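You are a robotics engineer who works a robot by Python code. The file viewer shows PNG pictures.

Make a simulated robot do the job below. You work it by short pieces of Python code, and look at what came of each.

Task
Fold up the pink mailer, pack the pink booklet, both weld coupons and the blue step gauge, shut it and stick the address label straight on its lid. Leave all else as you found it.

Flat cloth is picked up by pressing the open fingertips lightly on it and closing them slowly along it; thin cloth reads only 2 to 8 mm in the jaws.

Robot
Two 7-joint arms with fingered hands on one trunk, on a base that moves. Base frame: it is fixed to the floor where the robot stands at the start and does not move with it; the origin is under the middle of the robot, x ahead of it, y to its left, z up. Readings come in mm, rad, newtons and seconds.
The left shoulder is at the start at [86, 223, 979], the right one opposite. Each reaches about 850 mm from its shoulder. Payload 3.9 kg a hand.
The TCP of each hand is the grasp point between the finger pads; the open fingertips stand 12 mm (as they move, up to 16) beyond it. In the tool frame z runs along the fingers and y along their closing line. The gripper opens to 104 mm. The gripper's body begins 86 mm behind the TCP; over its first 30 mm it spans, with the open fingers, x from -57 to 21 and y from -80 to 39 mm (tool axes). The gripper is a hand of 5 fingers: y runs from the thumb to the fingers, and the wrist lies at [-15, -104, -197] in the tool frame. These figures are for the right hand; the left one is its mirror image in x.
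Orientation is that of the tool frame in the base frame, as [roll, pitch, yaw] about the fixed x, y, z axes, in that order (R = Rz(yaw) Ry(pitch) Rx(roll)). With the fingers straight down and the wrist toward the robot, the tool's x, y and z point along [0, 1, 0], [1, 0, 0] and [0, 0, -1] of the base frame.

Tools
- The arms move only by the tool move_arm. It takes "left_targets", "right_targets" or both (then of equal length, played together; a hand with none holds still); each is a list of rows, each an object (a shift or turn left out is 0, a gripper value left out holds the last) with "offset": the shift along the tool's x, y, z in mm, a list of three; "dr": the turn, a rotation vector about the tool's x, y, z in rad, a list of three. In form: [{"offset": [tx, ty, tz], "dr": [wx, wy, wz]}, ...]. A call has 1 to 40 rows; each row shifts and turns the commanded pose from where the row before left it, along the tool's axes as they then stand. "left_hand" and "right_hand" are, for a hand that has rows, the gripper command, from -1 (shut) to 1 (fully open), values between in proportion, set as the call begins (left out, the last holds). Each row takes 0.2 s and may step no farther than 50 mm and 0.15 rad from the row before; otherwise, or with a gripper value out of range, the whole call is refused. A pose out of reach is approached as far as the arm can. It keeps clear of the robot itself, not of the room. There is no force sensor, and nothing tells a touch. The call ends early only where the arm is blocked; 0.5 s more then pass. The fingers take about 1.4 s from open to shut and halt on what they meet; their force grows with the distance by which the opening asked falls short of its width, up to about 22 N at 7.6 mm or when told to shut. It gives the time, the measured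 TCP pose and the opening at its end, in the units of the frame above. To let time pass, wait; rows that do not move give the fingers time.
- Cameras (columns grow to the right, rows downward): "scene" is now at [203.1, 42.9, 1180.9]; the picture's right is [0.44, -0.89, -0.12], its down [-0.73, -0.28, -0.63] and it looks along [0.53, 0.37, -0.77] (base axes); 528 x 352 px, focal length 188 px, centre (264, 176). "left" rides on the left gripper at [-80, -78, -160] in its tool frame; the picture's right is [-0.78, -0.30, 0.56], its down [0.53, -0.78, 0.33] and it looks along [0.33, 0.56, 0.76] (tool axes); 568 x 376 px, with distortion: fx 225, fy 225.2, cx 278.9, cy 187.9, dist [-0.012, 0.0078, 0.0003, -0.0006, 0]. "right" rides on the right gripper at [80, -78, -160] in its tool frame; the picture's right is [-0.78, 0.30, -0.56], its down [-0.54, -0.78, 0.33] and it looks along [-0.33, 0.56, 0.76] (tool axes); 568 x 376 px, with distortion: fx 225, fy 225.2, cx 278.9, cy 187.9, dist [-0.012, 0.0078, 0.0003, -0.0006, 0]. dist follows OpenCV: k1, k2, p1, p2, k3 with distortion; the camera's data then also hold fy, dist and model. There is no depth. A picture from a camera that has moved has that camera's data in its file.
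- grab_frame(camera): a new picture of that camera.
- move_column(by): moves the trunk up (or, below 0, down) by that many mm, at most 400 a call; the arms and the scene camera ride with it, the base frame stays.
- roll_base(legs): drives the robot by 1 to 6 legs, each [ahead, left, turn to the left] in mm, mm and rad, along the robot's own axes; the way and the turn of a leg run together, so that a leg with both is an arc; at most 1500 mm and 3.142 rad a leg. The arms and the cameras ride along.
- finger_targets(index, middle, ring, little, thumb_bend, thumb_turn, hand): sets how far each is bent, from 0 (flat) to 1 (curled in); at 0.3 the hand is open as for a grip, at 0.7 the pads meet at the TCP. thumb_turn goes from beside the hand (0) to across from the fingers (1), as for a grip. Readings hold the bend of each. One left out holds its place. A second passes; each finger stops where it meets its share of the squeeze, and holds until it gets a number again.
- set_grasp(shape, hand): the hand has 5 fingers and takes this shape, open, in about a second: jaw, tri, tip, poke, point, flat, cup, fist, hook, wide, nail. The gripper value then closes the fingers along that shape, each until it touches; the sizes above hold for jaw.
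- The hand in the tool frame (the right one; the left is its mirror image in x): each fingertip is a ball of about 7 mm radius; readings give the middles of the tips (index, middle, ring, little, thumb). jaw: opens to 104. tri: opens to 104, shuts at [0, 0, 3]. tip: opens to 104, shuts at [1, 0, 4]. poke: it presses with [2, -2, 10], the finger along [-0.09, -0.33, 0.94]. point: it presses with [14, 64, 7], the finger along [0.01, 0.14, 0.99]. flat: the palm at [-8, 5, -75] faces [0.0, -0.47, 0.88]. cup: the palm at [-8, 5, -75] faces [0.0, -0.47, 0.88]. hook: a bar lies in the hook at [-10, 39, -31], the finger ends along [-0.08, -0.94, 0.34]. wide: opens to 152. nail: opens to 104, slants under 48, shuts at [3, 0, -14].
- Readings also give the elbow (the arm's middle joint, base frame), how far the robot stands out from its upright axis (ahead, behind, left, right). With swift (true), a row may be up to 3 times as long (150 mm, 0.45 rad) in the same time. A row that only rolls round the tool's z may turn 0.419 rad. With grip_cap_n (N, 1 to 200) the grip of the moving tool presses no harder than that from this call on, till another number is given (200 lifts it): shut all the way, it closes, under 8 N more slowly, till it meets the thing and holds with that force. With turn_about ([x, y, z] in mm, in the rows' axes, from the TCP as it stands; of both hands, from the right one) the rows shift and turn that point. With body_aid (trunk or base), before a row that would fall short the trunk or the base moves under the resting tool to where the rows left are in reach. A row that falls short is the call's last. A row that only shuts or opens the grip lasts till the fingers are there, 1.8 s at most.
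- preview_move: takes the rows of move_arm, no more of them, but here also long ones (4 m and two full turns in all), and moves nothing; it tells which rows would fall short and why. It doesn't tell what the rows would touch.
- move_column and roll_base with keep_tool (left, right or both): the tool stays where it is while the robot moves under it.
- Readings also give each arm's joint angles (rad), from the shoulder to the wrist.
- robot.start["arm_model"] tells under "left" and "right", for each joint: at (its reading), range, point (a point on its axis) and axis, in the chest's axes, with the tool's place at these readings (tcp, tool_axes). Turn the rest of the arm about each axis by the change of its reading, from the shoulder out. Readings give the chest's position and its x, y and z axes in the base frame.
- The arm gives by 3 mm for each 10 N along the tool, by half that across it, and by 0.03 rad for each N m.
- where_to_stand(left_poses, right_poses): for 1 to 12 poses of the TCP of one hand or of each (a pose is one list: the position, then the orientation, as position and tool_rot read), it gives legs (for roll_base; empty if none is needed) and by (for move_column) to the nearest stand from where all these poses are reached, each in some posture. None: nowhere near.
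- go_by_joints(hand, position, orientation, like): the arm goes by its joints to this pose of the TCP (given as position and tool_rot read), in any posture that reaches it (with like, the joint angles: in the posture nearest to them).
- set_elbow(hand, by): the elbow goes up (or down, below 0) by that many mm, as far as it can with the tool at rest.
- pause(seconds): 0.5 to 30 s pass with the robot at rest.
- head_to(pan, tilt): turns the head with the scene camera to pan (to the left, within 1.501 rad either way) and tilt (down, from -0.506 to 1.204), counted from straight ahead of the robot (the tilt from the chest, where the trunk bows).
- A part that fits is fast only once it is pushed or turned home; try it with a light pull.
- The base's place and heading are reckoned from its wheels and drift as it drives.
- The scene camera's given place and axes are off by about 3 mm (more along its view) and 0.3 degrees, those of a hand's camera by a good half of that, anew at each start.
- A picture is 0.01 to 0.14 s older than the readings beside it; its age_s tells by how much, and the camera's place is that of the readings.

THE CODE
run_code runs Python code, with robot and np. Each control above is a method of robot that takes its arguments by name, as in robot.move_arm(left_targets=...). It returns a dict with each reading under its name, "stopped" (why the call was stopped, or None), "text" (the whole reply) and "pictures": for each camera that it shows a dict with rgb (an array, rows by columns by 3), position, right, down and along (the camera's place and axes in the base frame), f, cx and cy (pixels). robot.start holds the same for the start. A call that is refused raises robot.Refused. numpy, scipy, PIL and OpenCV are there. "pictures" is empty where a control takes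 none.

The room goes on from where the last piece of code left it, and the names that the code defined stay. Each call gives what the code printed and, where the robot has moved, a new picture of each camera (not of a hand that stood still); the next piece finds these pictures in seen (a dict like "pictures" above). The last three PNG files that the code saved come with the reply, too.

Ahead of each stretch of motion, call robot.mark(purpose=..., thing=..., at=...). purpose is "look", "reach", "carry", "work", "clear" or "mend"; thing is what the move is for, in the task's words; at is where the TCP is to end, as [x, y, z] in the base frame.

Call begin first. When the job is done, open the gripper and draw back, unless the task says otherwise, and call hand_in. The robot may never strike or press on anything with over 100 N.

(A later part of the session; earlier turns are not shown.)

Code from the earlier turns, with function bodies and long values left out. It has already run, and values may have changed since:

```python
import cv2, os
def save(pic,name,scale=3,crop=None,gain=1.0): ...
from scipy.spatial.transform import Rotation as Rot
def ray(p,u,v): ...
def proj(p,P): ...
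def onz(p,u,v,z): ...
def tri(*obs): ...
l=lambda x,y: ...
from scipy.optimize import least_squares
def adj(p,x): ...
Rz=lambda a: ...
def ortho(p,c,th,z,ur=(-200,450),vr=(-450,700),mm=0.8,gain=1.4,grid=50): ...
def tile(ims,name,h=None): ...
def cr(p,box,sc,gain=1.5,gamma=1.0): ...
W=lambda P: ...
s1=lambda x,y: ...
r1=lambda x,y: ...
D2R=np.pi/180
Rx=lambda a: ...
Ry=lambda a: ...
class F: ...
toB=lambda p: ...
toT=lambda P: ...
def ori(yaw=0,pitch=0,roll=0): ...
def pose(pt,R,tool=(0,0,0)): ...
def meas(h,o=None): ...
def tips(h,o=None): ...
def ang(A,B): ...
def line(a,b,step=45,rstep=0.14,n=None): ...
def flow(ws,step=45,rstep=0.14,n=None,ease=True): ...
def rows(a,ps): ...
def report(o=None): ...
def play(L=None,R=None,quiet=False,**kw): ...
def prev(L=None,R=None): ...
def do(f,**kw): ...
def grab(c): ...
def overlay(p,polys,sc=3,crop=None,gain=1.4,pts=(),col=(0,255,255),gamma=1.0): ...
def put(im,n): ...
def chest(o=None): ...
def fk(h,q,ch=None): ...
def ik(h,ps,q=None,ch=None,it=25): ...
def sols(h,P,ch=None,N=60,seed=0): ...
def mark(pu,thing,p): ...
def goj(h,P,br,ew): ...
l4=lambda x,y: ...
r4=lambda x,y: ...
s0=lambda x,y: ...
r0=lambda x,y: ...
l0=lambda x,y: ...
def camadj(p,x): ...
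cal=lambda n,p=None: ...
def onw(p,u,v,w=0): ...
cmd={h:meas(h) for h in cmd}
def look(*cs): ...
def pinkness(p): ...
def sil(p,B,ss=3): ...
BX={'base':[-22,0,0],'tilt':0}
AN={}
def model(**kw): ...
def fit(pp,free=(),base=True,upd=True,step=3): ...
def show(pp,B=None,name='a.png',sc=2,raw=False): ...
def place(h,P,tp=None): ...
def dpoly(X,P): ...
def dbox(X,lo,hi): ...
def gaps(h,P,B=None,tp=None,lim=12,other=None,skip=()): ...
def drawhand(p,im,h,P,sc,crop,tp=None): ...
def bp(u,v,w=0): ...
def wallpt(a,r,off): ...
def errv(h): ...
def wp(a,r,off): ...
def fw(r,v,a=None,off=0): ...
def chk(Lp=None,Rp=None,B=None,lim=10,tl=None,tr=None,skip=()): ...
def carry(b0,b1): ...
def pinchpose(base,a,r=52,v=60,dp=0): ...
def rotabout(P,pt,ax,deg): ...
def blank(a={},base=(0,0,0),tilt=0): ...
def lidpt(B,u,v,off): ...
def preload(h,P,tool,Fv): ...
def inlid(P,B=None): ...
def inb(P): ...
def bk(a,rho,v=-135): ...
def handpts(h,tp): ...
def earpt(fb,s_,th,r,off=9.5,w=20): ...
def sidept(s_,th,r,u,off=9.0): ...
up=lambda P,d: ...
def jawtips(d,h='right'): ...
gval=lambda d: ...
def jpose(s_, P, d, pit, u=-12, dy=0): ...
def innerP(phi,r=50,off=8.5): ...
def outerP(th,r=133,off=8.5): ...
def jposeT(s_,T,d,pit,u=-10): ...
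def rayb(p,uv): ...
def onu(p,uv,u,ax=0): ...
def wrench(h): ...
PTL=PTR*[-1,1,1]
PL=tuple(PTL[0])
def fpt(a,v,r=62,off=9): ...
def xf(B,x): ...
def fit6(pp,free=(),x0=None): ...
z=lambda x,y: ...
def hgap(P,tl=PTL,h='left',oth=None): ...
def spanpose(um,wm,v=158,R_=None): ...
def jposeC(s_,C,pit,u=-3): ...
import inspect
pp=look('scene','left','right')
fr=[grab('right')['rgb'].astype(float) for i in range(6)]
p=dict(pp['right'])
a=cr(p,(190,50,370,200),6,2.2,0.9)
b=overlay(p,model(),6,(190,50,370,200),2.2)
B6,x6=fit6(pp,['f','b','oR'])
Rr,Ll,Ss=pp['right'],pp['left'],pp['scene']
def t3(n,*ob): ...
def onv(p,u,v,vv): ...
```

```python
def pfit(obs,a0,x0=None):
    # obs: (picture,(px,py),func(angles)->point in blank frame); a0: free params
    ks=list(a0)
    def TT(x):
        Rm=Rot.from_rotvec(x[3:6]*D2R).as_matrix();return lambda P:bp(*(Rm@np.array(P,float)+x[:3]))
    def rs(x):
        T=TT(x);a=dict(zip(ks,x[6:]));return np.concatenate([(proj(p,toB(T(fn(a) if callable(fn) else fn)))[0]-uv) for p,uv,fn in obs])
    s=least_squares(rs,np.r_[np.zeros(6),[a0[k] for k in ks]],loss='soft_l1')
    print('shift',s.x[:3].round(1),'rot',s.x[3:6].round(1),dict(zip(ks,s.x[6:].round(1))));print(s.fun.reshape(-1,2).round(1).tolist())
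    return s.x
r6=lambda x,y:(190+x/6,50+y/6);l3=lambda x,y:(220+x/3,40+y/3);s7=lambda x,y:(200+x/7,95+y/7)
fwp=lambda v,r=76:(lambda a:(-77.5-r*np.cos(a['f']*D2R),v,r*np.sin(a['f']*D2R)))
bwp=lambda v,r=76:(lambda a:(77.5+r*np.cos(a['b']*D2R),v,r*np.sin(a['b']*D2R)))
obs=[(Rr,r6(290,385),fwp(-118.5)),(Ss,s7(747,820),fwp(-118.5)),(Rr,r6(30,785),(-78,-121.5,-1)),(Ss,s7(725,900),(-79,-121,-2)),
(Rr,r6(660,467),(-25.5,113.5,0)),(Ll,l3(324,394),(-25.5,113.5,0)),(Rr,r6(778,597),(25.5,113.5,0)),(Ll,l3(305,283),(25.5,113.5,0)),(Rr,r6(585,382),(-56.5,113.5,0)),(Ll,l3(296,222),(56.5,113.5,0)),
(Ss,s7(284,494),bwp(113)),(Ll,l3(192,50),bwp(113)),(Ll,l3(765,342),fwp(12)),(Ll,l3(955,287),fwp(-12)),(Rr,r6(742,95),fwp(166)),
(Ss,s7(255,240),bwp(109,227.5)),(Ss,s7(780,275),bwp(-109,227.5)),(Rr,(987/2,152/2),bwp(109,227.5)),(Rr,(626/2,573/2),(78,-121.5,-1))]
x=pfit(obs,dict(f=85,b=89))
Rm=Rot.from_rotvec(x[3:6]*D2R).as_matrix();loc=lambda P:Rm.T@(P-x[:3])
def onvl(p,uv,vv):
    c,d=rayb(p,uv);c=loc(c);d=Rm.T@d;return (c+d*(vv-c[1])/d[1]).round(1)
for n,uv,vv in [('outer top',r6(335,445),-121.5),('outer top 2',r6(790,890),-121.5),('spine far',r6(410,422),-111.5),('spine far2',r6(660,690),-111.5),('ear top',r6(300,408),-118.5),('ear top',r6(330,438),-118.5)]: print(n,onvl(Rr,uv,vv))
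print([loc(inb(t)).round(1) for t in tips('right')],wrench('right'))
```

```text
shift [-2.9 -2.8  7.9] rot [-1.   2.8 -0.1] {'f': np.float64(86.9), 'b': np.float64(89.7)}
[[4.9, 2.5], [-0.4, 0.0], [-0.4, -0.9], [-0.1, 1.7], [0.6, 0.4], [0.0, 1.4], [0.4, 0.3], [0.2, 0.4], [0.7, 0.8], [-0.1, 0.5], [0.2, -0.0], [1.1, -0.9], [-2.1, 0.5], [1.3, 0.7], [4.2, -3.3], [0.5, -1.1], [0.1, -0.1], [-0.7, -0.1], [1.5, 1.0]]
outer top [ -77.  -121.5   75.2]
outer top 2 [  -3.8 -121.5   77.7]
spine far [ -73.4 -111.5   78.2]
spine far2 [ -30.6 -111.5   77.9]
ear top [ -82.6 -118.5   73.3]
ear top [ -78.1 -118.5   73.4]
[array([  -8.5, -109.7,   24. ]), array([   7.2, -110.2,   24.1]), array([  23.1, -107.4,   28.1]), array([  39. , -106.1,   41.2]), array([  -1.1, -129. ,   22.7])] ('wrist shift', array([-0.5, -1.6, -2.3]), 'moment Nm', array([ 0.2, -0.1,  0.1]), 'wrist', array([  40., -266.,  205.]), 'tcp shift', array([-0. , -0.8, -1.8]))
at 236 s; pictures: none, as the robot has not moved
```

```python
sh=Rz(BX['base'][2]*D2R)@np.array([-1.7,-2.8,0]);BX['base']=[BX['base'][0]+sh[0],BX['base'][1]+sh[1],BX['base'][2]];BX['tilt']=0;AN.update(f=87,b=89.7)
by=BX['base'][2]
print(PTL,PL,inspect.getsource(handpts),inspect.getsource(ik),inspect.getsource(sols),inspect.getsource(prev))
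Rdn=up(cmd['right'],-11)
oth=place('right',Rdn)
B=model()
for ut in(-30,-38,-62):
  for dy in(-85,-96,-108,-120):
    for pit in(12,20,28):
      for ro in(-15,0,15):
        P=pose(bp(ut,-103,9),ori(by+dy,pit,ro),PTL[0])
        hg=hgap(P,PTL,'left',oth);g=gaps('left',P,B,PTL,4,None,('floor','iR','efR','oR','table'))
        cam=inb(P[0]+P[1]@[-80,-78,-160])
        if hg[0]>=3 and not g: print(ut,dy,pit,ro,hg[:3],cam.round(0))
```

```text
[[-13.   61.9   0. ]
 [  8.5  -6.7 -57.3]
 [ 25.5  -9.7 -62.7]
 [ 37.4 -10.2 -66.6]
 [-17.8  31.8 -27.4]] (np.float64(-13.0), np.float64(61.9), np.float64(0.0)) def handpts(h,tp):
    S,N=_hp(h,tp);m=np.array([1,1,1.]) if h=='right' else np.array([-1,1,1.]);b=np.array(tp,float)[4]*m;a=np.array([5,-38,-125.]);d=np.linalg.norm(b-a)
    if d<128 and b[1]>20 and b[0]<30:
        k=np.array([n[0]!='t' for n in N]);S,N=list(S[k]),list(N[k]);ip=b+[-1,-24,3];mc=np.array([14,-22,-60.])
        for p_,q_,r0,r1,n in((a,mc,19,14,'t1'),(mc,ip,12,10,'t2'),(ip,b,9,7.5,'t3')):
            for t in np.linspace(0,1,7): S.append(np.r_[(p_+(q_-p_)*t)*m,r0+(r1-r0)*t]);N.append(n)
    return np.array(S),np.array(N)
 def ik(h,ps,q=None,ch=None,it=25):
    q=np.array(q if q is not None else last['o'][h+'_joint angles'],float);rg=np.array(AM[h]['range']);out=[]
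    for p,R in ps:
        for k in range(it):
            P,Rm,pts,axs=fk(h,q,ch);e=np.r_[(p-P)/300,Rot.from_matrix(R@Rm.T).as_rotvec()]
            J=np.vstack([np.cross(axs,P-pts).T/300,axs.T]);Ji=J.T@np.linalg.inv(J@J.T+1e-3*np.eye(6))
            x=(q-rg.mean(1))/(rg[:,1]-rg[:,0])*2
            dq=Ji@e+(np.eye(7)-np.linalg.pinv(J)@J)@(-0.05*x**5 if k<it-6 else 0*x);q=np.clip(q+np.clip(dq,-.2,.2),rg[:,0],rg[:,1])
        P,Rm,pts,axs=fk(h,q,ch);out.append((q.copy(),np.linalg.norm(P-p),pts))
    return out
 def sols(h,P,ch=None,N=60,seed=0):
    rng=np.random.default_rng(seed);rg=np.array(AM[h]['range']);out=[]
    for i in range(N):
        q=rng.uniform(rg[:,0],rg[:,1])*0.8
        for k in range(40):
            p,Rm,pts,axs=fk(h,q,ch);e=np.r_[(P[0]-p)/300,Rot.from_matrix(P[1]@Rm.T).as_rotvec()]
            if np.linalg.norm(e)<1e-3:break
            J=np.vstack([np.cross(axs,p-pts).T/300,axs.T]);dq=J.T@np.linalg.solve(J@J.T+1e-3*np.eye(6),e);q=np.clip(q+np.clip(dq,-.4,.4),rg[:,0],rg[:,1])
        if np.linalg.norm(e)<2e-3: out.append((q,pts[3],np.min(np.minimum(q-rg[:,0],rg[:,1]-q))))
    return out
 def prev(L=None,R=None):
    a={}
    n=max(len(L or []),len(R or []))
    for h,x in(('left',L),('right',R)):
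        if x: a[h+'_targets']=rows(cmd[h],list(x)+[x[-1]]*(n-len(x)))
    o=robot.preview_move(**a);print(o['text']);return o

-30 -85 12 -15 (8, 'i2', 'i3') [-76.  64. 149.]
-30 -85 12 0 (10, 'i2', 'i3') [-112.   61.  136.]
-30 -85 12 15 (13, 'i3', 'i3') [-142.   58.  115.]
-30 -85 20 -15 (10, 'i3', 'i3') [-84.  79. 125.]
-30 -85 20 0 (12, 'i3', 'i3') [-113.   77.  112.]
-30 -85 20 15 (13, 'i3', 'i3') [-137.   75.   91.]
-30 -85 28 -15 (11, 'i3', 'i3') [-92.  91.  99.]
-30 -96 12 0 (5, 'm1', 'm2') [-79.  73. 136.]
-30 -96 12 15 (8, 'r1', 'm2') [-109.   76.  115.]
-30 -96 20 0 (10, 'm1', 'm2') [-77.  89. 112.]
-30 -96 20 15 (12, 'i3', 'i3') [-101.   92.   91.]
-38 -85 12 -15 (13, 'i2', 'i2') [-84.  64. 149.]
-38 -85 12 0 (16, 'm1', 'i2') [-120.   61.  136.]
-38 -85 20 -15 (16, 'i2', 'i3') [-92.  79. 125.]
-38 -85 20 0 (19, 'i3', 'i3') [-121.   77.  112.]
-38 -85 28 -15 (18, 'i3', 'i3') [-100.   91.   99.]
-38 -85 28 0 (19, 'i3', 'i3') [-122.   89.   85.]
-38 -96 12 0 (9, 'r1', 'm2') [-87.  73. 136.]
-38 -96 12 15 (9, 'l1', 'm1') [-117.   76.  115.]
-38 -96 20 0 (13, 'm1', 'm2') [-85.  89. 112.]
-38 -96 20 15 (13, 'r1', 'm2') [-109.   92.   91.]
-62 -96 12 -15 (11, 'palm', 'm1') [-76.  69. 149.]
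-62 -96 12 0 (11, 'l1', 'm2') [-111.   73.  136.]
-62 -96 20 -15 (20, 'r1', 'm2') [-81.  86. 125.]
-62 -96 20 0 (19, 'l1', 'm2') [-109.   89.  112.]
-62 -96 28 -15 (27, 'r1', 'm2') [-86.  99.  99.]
at 236 s; pictures: none, as the robot has not moved
```

```python
LT=pose(bp(-29,-97,12),ori(by-96,20,0),PTL[0])
c0=cmd['left'];Lu=(c0[0]+[5,-15,55],ori(-12,0))
Lm=pose(bp(-10,-10,95),ori(by-70,14,0),PTL[0])
Ln=pose(bp(-29,-82,40),ori(by-94,20,0),PTL[0])
p1=line(c0,Lu,step=30);p2=flow([Lu,Lm,Ln,LT])
chk(p1,None,B,8);print('--');chk(p2,None,B,8,tl=PTL)
print([hgap(P,PTL,'left',oth)[0] for P in p2]);print([round(inb(P[0]+P[1]@[-80,-78,-160])[2]) for P in p2])
o=prev(p1+p2);print([q[0].round(2) for q in ik('left',p1+p2)][-1])
```

```text
--
14 ['L:floor-i3 5', 'L:table-i3 7']
[190, 181, 171, 158, 145, 130, 115, 99, 84, 69, 52, 33, 22, 13, 12]
[275, 273, 269, 265, 260, 253, 246, 237, 228, 218, 206, 187, 162, 133, 115]
every row is in reach
left fingertips at the last pose, as now bent (base frame): [[429.0, 10.0, 887.0], [448.0, -28.0, 928.0], [463.0, 13.0, 891.0], [477.0, 17.0, 910.0], [426.0, 99.0, 854.0]]
[ 0.9  0.3 -1.1  1.3  1.9 -1.1 -1.3]
at 236 s; pictures: scene
```

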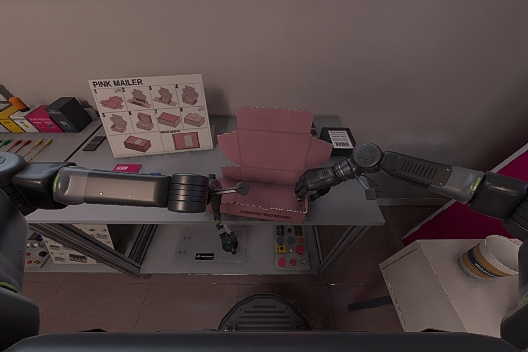

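```python
mark('mend','right inner panel of the pink mailer',LT)
play(p1,line(cmd['right'],Rdn,n=len(p1)),quiet=True)
do('set_grasp',shape='point',hand='left')
play(p2)
pp=look();show(pp,None,'a.png');print(wrench('right'),[inb(t).round(1) for t in tips('right')],inb(tips('left')[0]))
def avg(k,n=8):
    p=cal(k,grab(k));p=dict(p);p['rgb']=np.mean([grab(k)['rgb'].astype(float) for i in range(n)],0).astype(np.uint8);return p
pl=avg('left');c_=proj(pl,toB(bp(-41,-111,10)))[0];print(c_)
bx_=(int(c_[0]-70),int(c_[1]-85),int(c_[0]+70),int(c_[1]+45));put(cr(pl,bx_,8,2.2,0.9),'b.png')
```

```text
left tcp [-94.1 -55.7  -7.3] err [-0.9 -3.5  1.9] rot err 0.003 w 0.2 elbow [-220.4  328.5  216.1] q [1.138, 0.38, -1.52, 1.304, 2.201, -0.885, -1.374]
right tcp [ -98.8 -138.2   26.2] err [-1.1 -1.8  1.3] rot err 0.008 w 13.6 elbow [-306.6 -471.2  277.2] q [1.258, 0.93, -1.597, 1.674, 2.182, -0.84, -1.257]
t 242.0 stopped None ["left joints allow a turn about the tool's z of: [1.92, -0.524]"]
('wrist shift', array([-1.7, -2.7,  1. ]), 'moment Nm', array([ 0.1, -0.2,  0. ]), 'wrist', array([  40., -264.,  197.]), 'tcp shift', array([-0.8, -2. ,  1.3])) [array([ -10.1, -111.7,   27.3]), array([   6.3, -112.5,   26.1]), array([  23.2, -108.7,   28.2]), array([  38.9, -107.5,   41.5]), array([  -1.4, -130.2,   23.6])] [-29.  -98.8   9.9]
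[285.8 158.4]
at 242 s; pictures: scene, right, left, a.png, b.png
```

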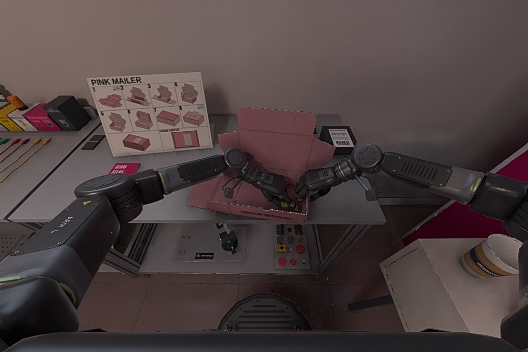

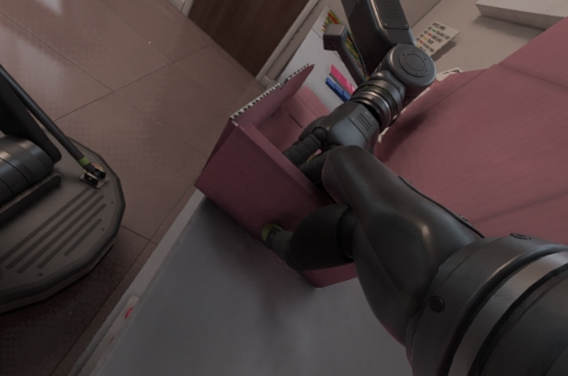

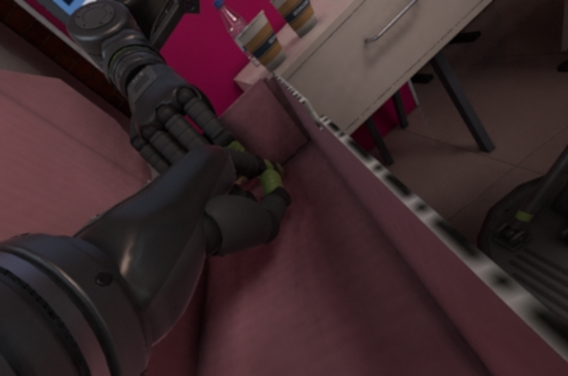

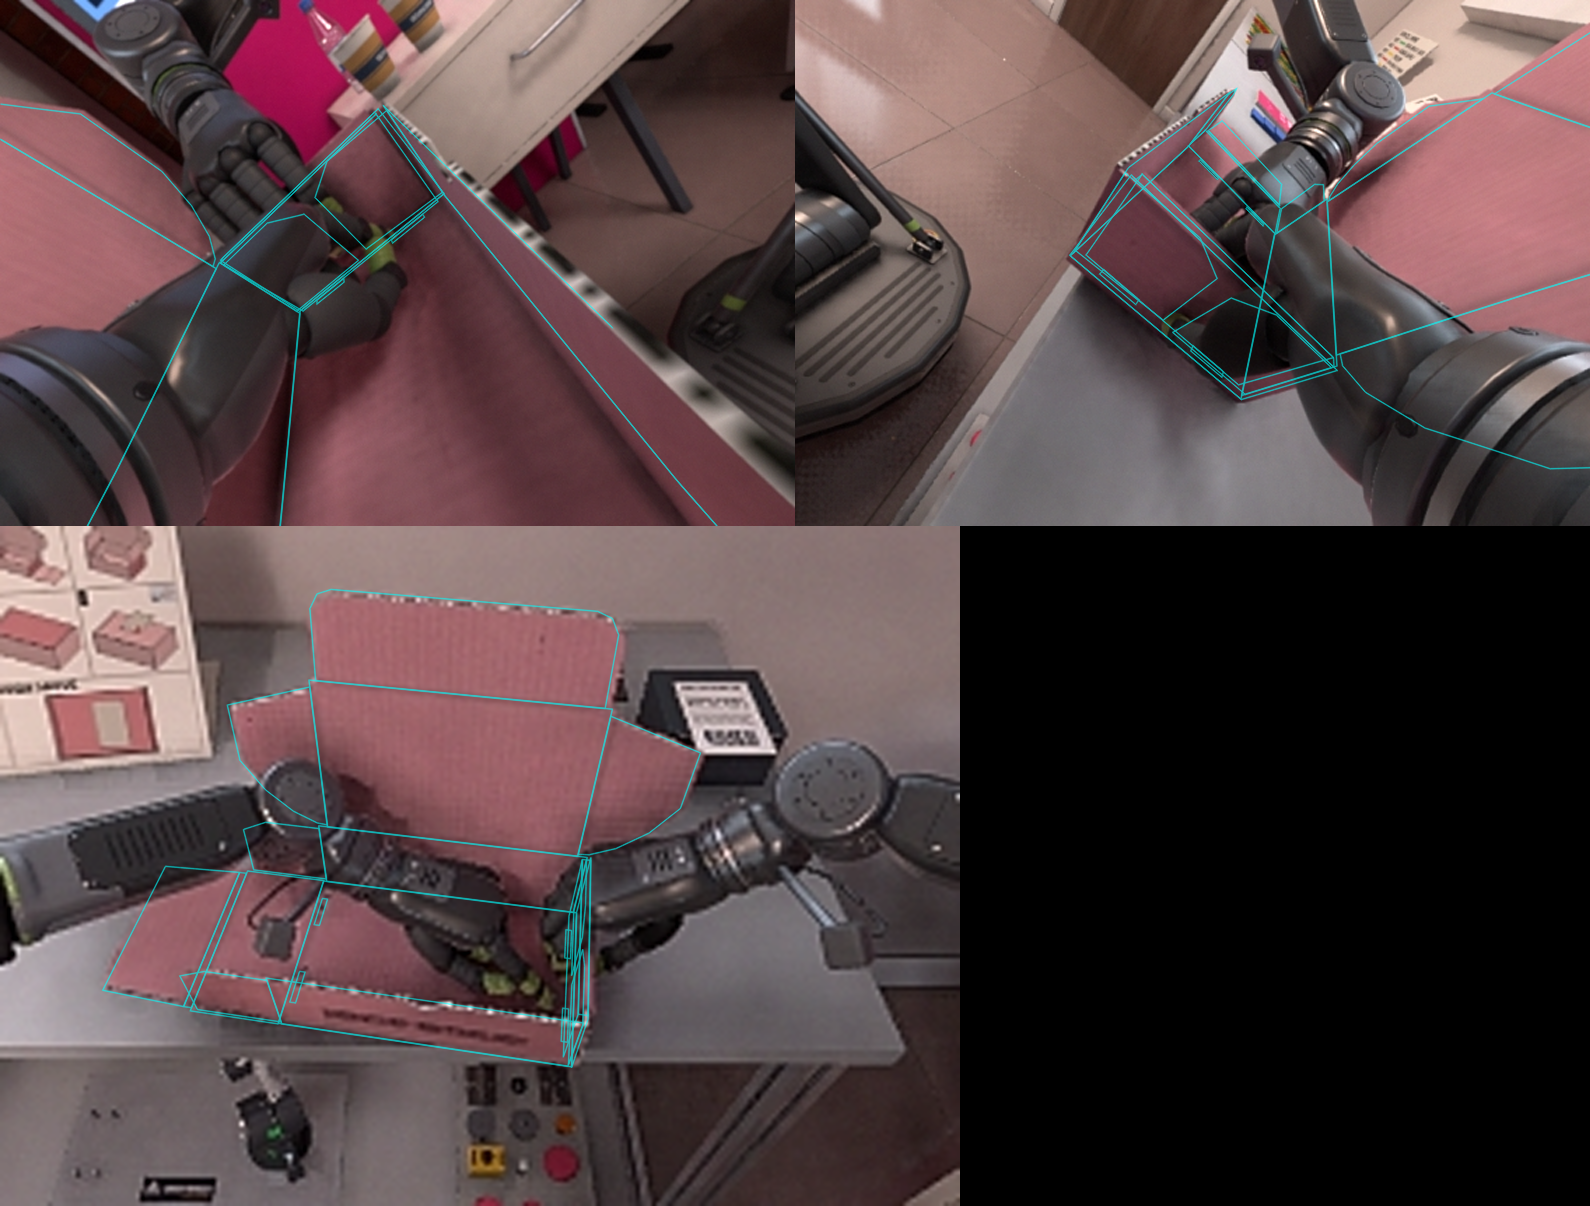

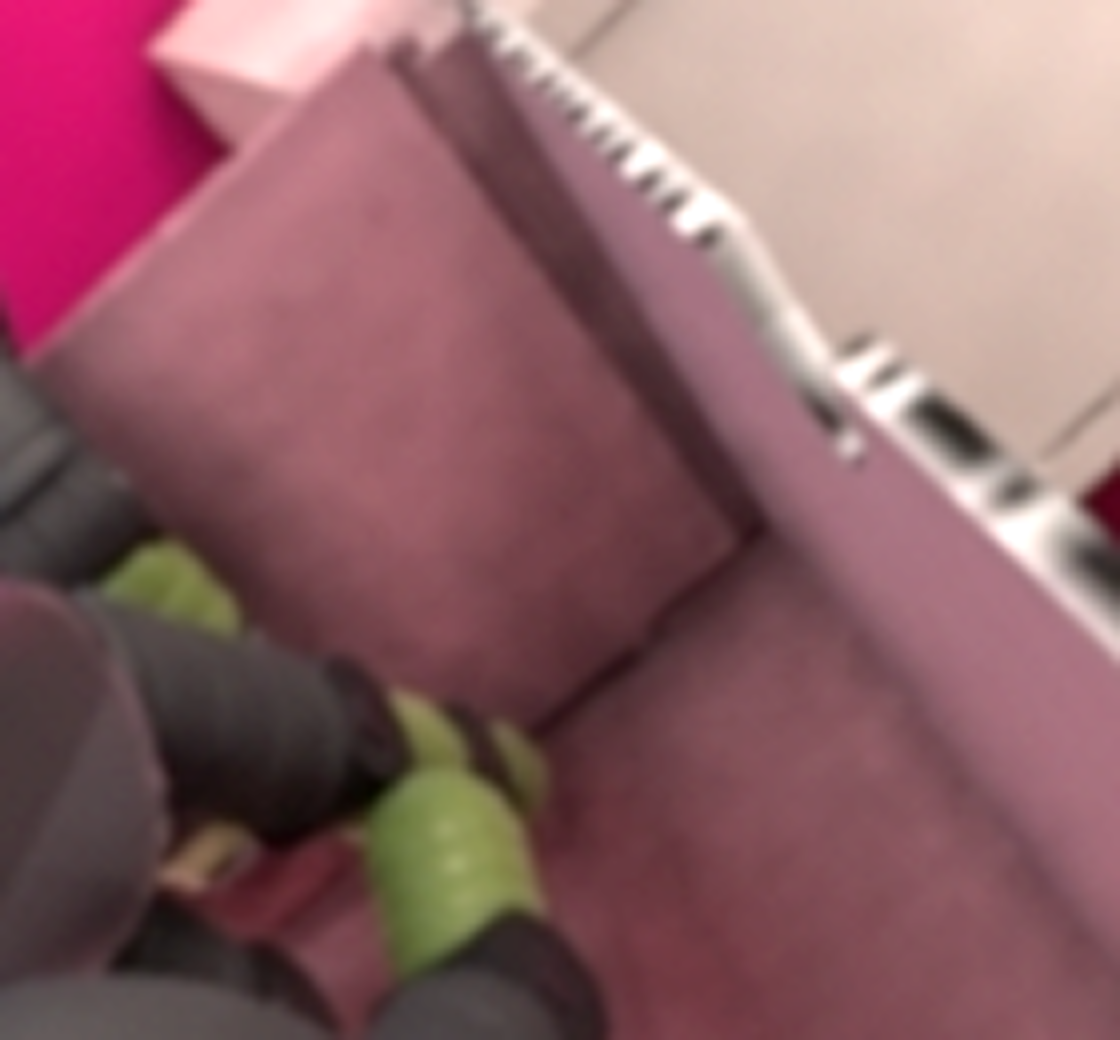

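```python
def avgf(k,n=10):
    p=dict(cal(k,grab(k)));p['f32']=np.mean([grab(k)['rgb'].astype(np.float32) for i in range(n)],0);p['rgb']=p['f32'].astype(np.uint8);return p
def rect(p,fn,xs,ys,lo=None,hi=None):
    X,Y=np.meshgrid(xs,ys);P=fn(X.ravel(),Y.ravel());Rb=Rz(BX['base'][2]*D2R);P=P@Rb.T+[BX['base'][0],BX['base'][1],0]
    uv=proj(p,toB(P)).astype(np.float32)-0.5
    im=cv2.remap(p.get('f32',p['rgb'].astype(np.float32)),uv[:,0].reshape(X.shape),uv[:,1].reshape(X.shape),cv2.INTER_CUBIC)
    lo=np.percentile(im,0.5) if lo is None else lo;hi=np.percentile(im,90) if hi is None else hi
    return np.clip((im-lo)/(hi-lo)*255,0,255).astype(np.uint8)
pl=avgf('left');PL0=pl
def innerview(pl,s_=-1,sc=10):
    xs=np.arange(-10,-95,-1/sc) if s_<0 else np.arange(-95,-10,1/sc);ys=np.arange(88,-14,-1/sc)
    im=np.ascontiguousarray(rect(pl,lambda a,b:np.c_[a,np.full_like(a,s_*112.),b],xs,ys,15,120))
    for w in range(-10,90,10):
        y=int((88-w)*sc);cv2.line(im,(0,y),(15,y),(0,255,255),1);cv2.line(im,(im.shape[1]-15,y),(im.shape[1],y),(0,255,255),1);cv2.putText(im,str(w),(18,y+4),0,0.4,(0,255,255))
    for u in range(-90,-10,10):
        x=int(abs(u-xs[0])*sc);cv2.putText(im,str(u),(x-12,im.shape[0]-18),0,0.4,(0,255,255));cv2.line(im,(x,im.shape[0]-15),(x,im.shape[0]),(0,255,255),1)
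    return im
put(innerview(pl),'a.png');print(inb(toT(pl['position'])))
```

```text
[-75.   92.7 118.2]
at 242 s; pictures: a.png
```

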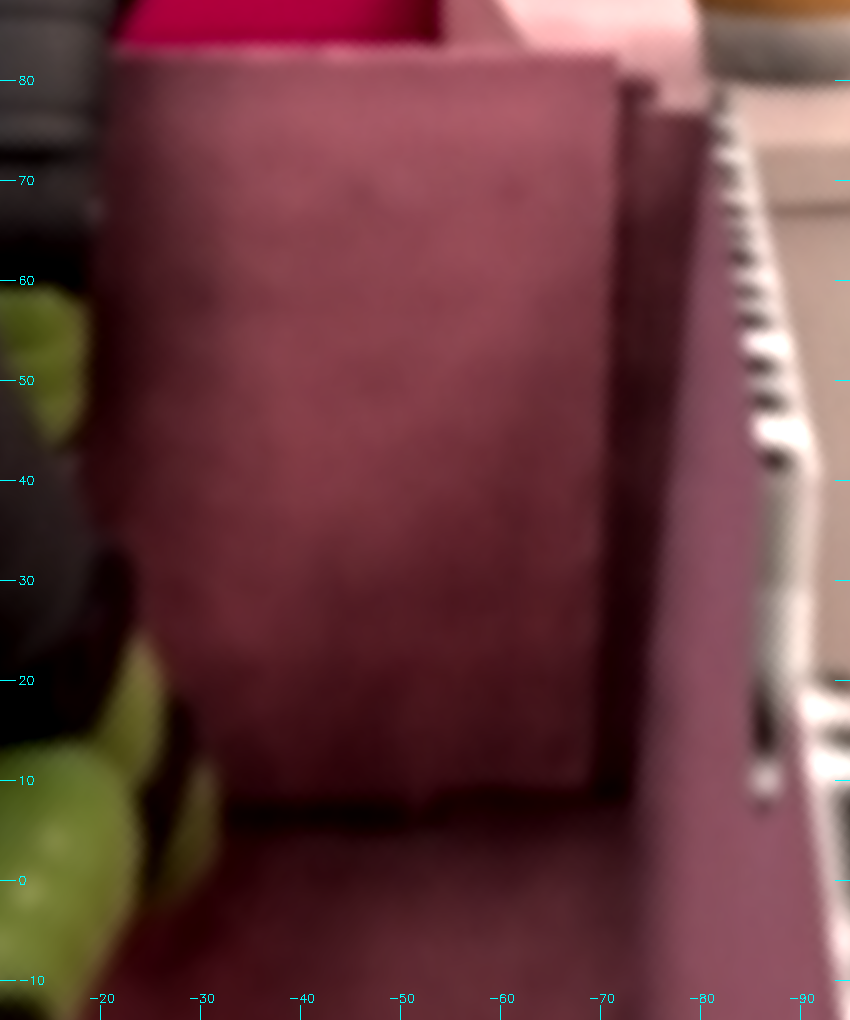

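```python
sh=Rz(by*D2R)@np.array([1.5,-4.0,0]);BX['base']=[BX['base'][0]+sh[0],BX['base'][1]+sh[1],by];AN['f']=84.5
LT0=pose(bp(-31,-100.5,8),ori(by-96,20,0),PTL[0])
print(hgap(LT0),[inb(t).round(1) for t in tips('right')])
Lpin=preload('left',LT0,PTL[0],np.array([0,0,-7.]));print(inb(Lpin[0]+Lpin[1]@PTL[0]),ang(Lpin[1],LT0[1]))
```

```text
(11, 'i3', 'i3', [-30.0, -94.0, 16.0]) [array([ -11.6, -107.7,   27.3]), array([   4.8, -108.5,   26.1]), array([  21.7, -104.7,   28.2]), array([  37.4, -103.5,   41.5]), array([  -2.9, -126.2,   23.6])]
[ -32.3 -106.2   20.5] 0.04725458287809584
at 242 s; pictures: none, as the robot has not moved
```

```python
Lpin=preload('left',LT0,PTL[0],np.array([0,0,7.]));print(inb(Lpin[0]+Lpin[1]@PTL[0]))
mark('mend','tabs of the right inner panel',LT0)
play([LT0,Lpin],line(cmd['right'],up(cmd['right'],-3),n=2),quiet=True)
pl1=avgf('left');print(inb(tips('left')[0]).round(1),wrench('left'))
play(None,[cmd['right']]*2,right_hand=gval(40))
pl2=avgf('left');print(inb(tips('left')[0]).round(1),[inb(t).round(1) for t in tips('right')])
put(np.hstack([innerview(pl1),innerview(pl2)]),'a.png')
pp=look();show(pp,None,'b.png')
```

```text
[-29.6 -94.4  -4.2]
[ -29.8 -102.4    4.1] ('wrist shift', array([ 2.2, -1.6,  1.5]), 'moment Nm', array([-0.6,  0.1, -0.1]), 'wrist', array([ 22., 117., 136.]), 'tcp shift', array([ 1.5, -4.2,  4.3]))
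left tcp [-89.8 -56.4 -17.9] err [ 2.3 -3.5  4.7] rot err 0.018 w 0.2 elbow [-218.9  324.3  212.2] q [1.136, 0.363, -1.532, 1.285, 2.175, -0.878, -1.365]
right tcp [ -97.7 -136.2   20.5] err [ 0.   0.2 -1.4] rot err 0.007 w 23.4 elbow [-301.2 -469.5  273.2] q [1.246, 0.923, -1.597, 1.665, 2.182, -0.834, -1.267]
t 244.5 stopped None ["right joints allow a turn about the tool's z of: [0.524, -2.443]"]
[ -28.8 -101.2    3.3] [array([ -10.8, -102.8,   20.2]), array([  4.5, -97.9,  20. ]), array([ 20.7, -95.3,  25. ]), array([ 35.9, -92.7,  37. ]), array([   1.7, -138.5,   13.6])]
at 244 s; pictures: scene, right, left, a.png, b.png
```

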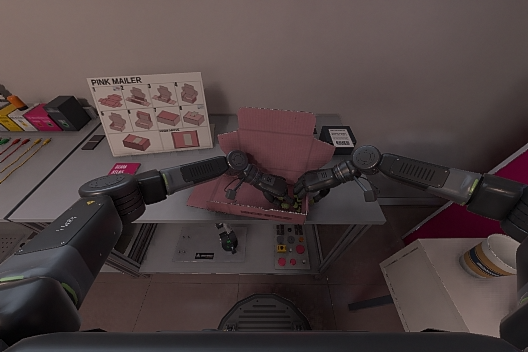

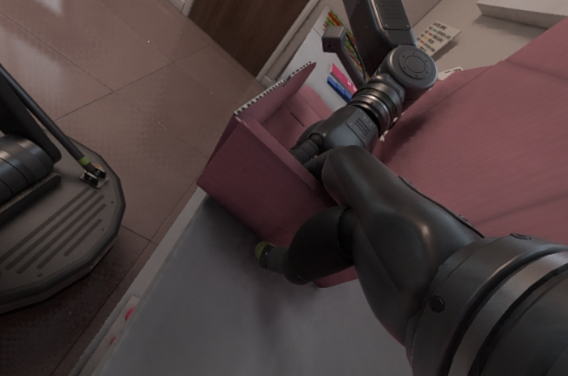

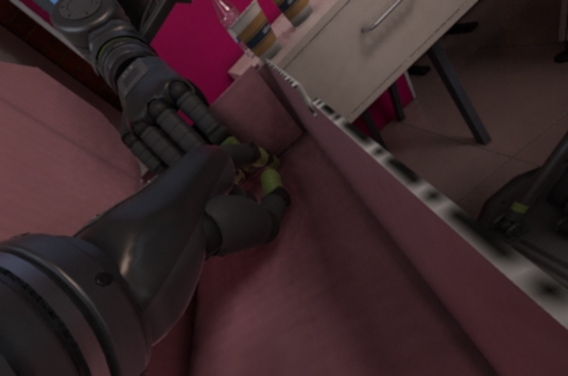

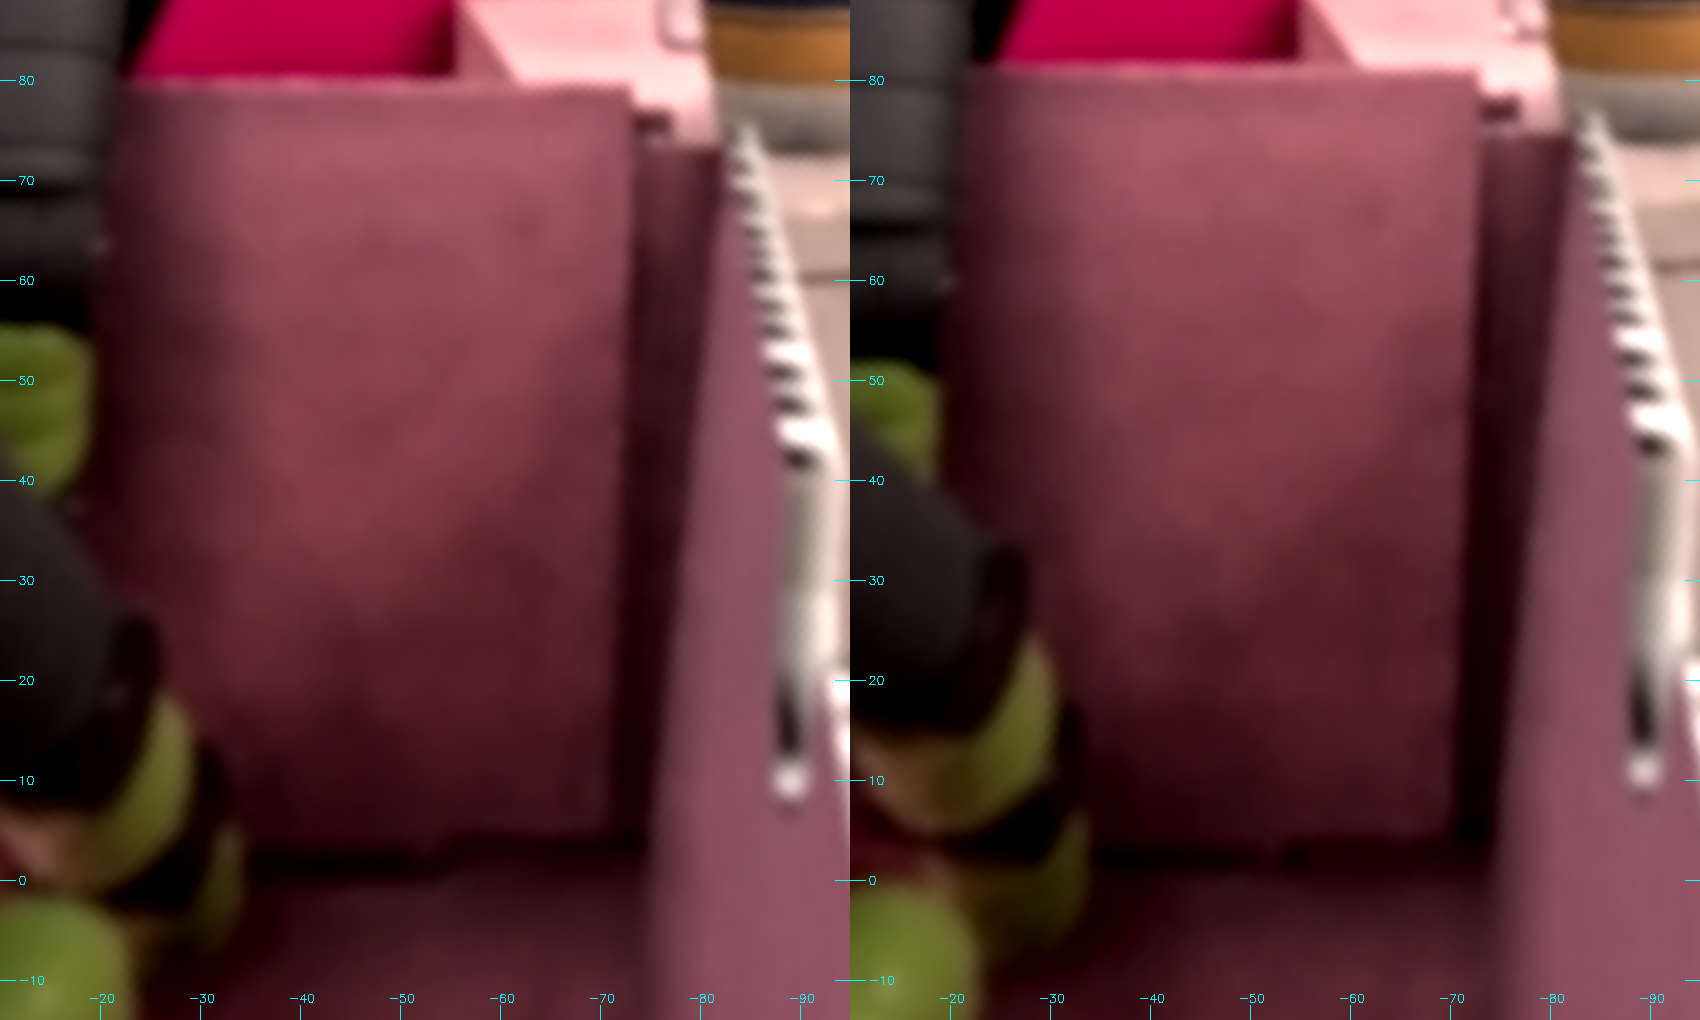

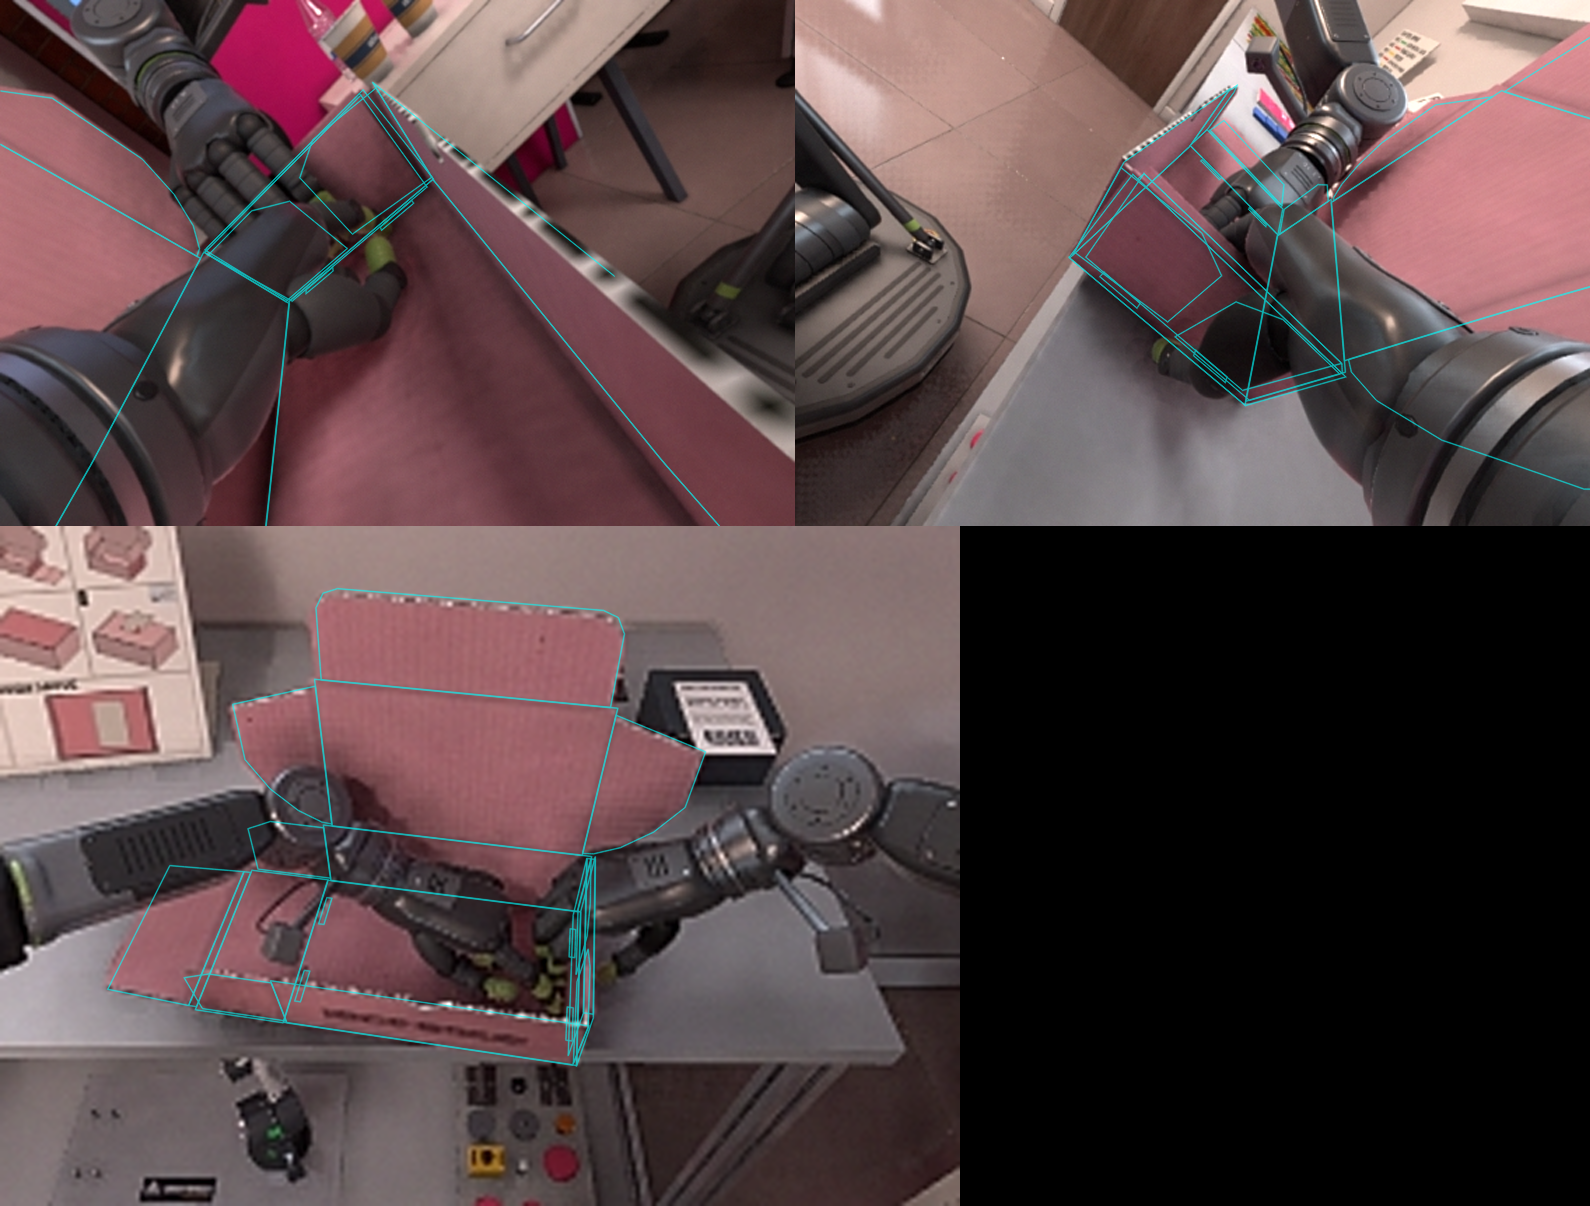

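```python
B=model()
Rtop=pose(bp(6,-117.5,96),ori(by+90,0,0),(0,0,4))
c0=cmd['right'];Rmid=(c0[0]+[1,0,40],ori(by+96,8,0))
pr=flow([c0,Rmid,Rtop],step=30)
for d in(50,17): chk(None,pr if d==50 else [Rtop],B,9,tr=jawtips(d));print('-')
print([hgap(P,jawtips(50),'right')[:3] for P in pr]);o=prev(None,pr)
```

```text
-
-
[(9, 'i3', 'i2'), (20, 'm2', 'palm'), (29, 'm2', 'palm'), (36, 'm2', 'palm')]
every row is in reach
right fingertips at the last pose, as now bent (base frame): [[454.0, 1.0, 977.0], [471.0, 6.0, 978.0], [486.0, 9.0, 982.0], [500.0, 14.0, 994.0], [468.0, -36.0, 978.0]]
at 244 s; pictures: scene
```

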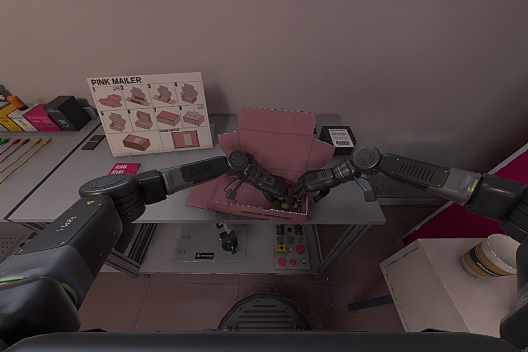

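```python
mark('mend','ridge of the right side wall',Rtop)
play(None,pr,quiet=True,right_hand=gval(46))
play(None,[Rtop],right_hand=gval(17))
pl3=avgf('left');print(inb(tips('left')[0]).round(1),[inb(t).round(1) for t in tips('right')])
put(np.hstack([innerview(pl2),innerview(pl3)]),'a.png')
pp=look();show(pp,None,'b.png',raw=True)
```

```text
left tcp [-91.5 -58.5 -16.4] err [ 0.6 -5.7  6.2] rot err 0.026 w 0.2 elbow [-218.9  324.3  212.2] q [1.136, 0.363, -1.529, 1.286, 2.178, -0.878, -1.365]
right tcp [ -88.9 -138.    99.6] err [ 0.7 -2.9 -0.4] rot err 0.005 w 0.0 elbow [-291.2 -468.4  339.7] q [1.569, 0.922, -1.716, 1.836, 1.904, -0.871, -0.654]
t 247.5 stopped None ["right joints allow a turn about the tool's z of: [2.967, -2.618]"]
[ -28.6 -100.7    4. ] [array([   1.1, -115.3,   95.5]), array([  17.8, -117.4,   96.6]), array([  35.2, -117.4,   97.8]), array([  49. , -114.4,  111.8]), array([   7.6, -123.4,   97.7])]
at 247 s; pictures: scene, right, a.png, b.png
```

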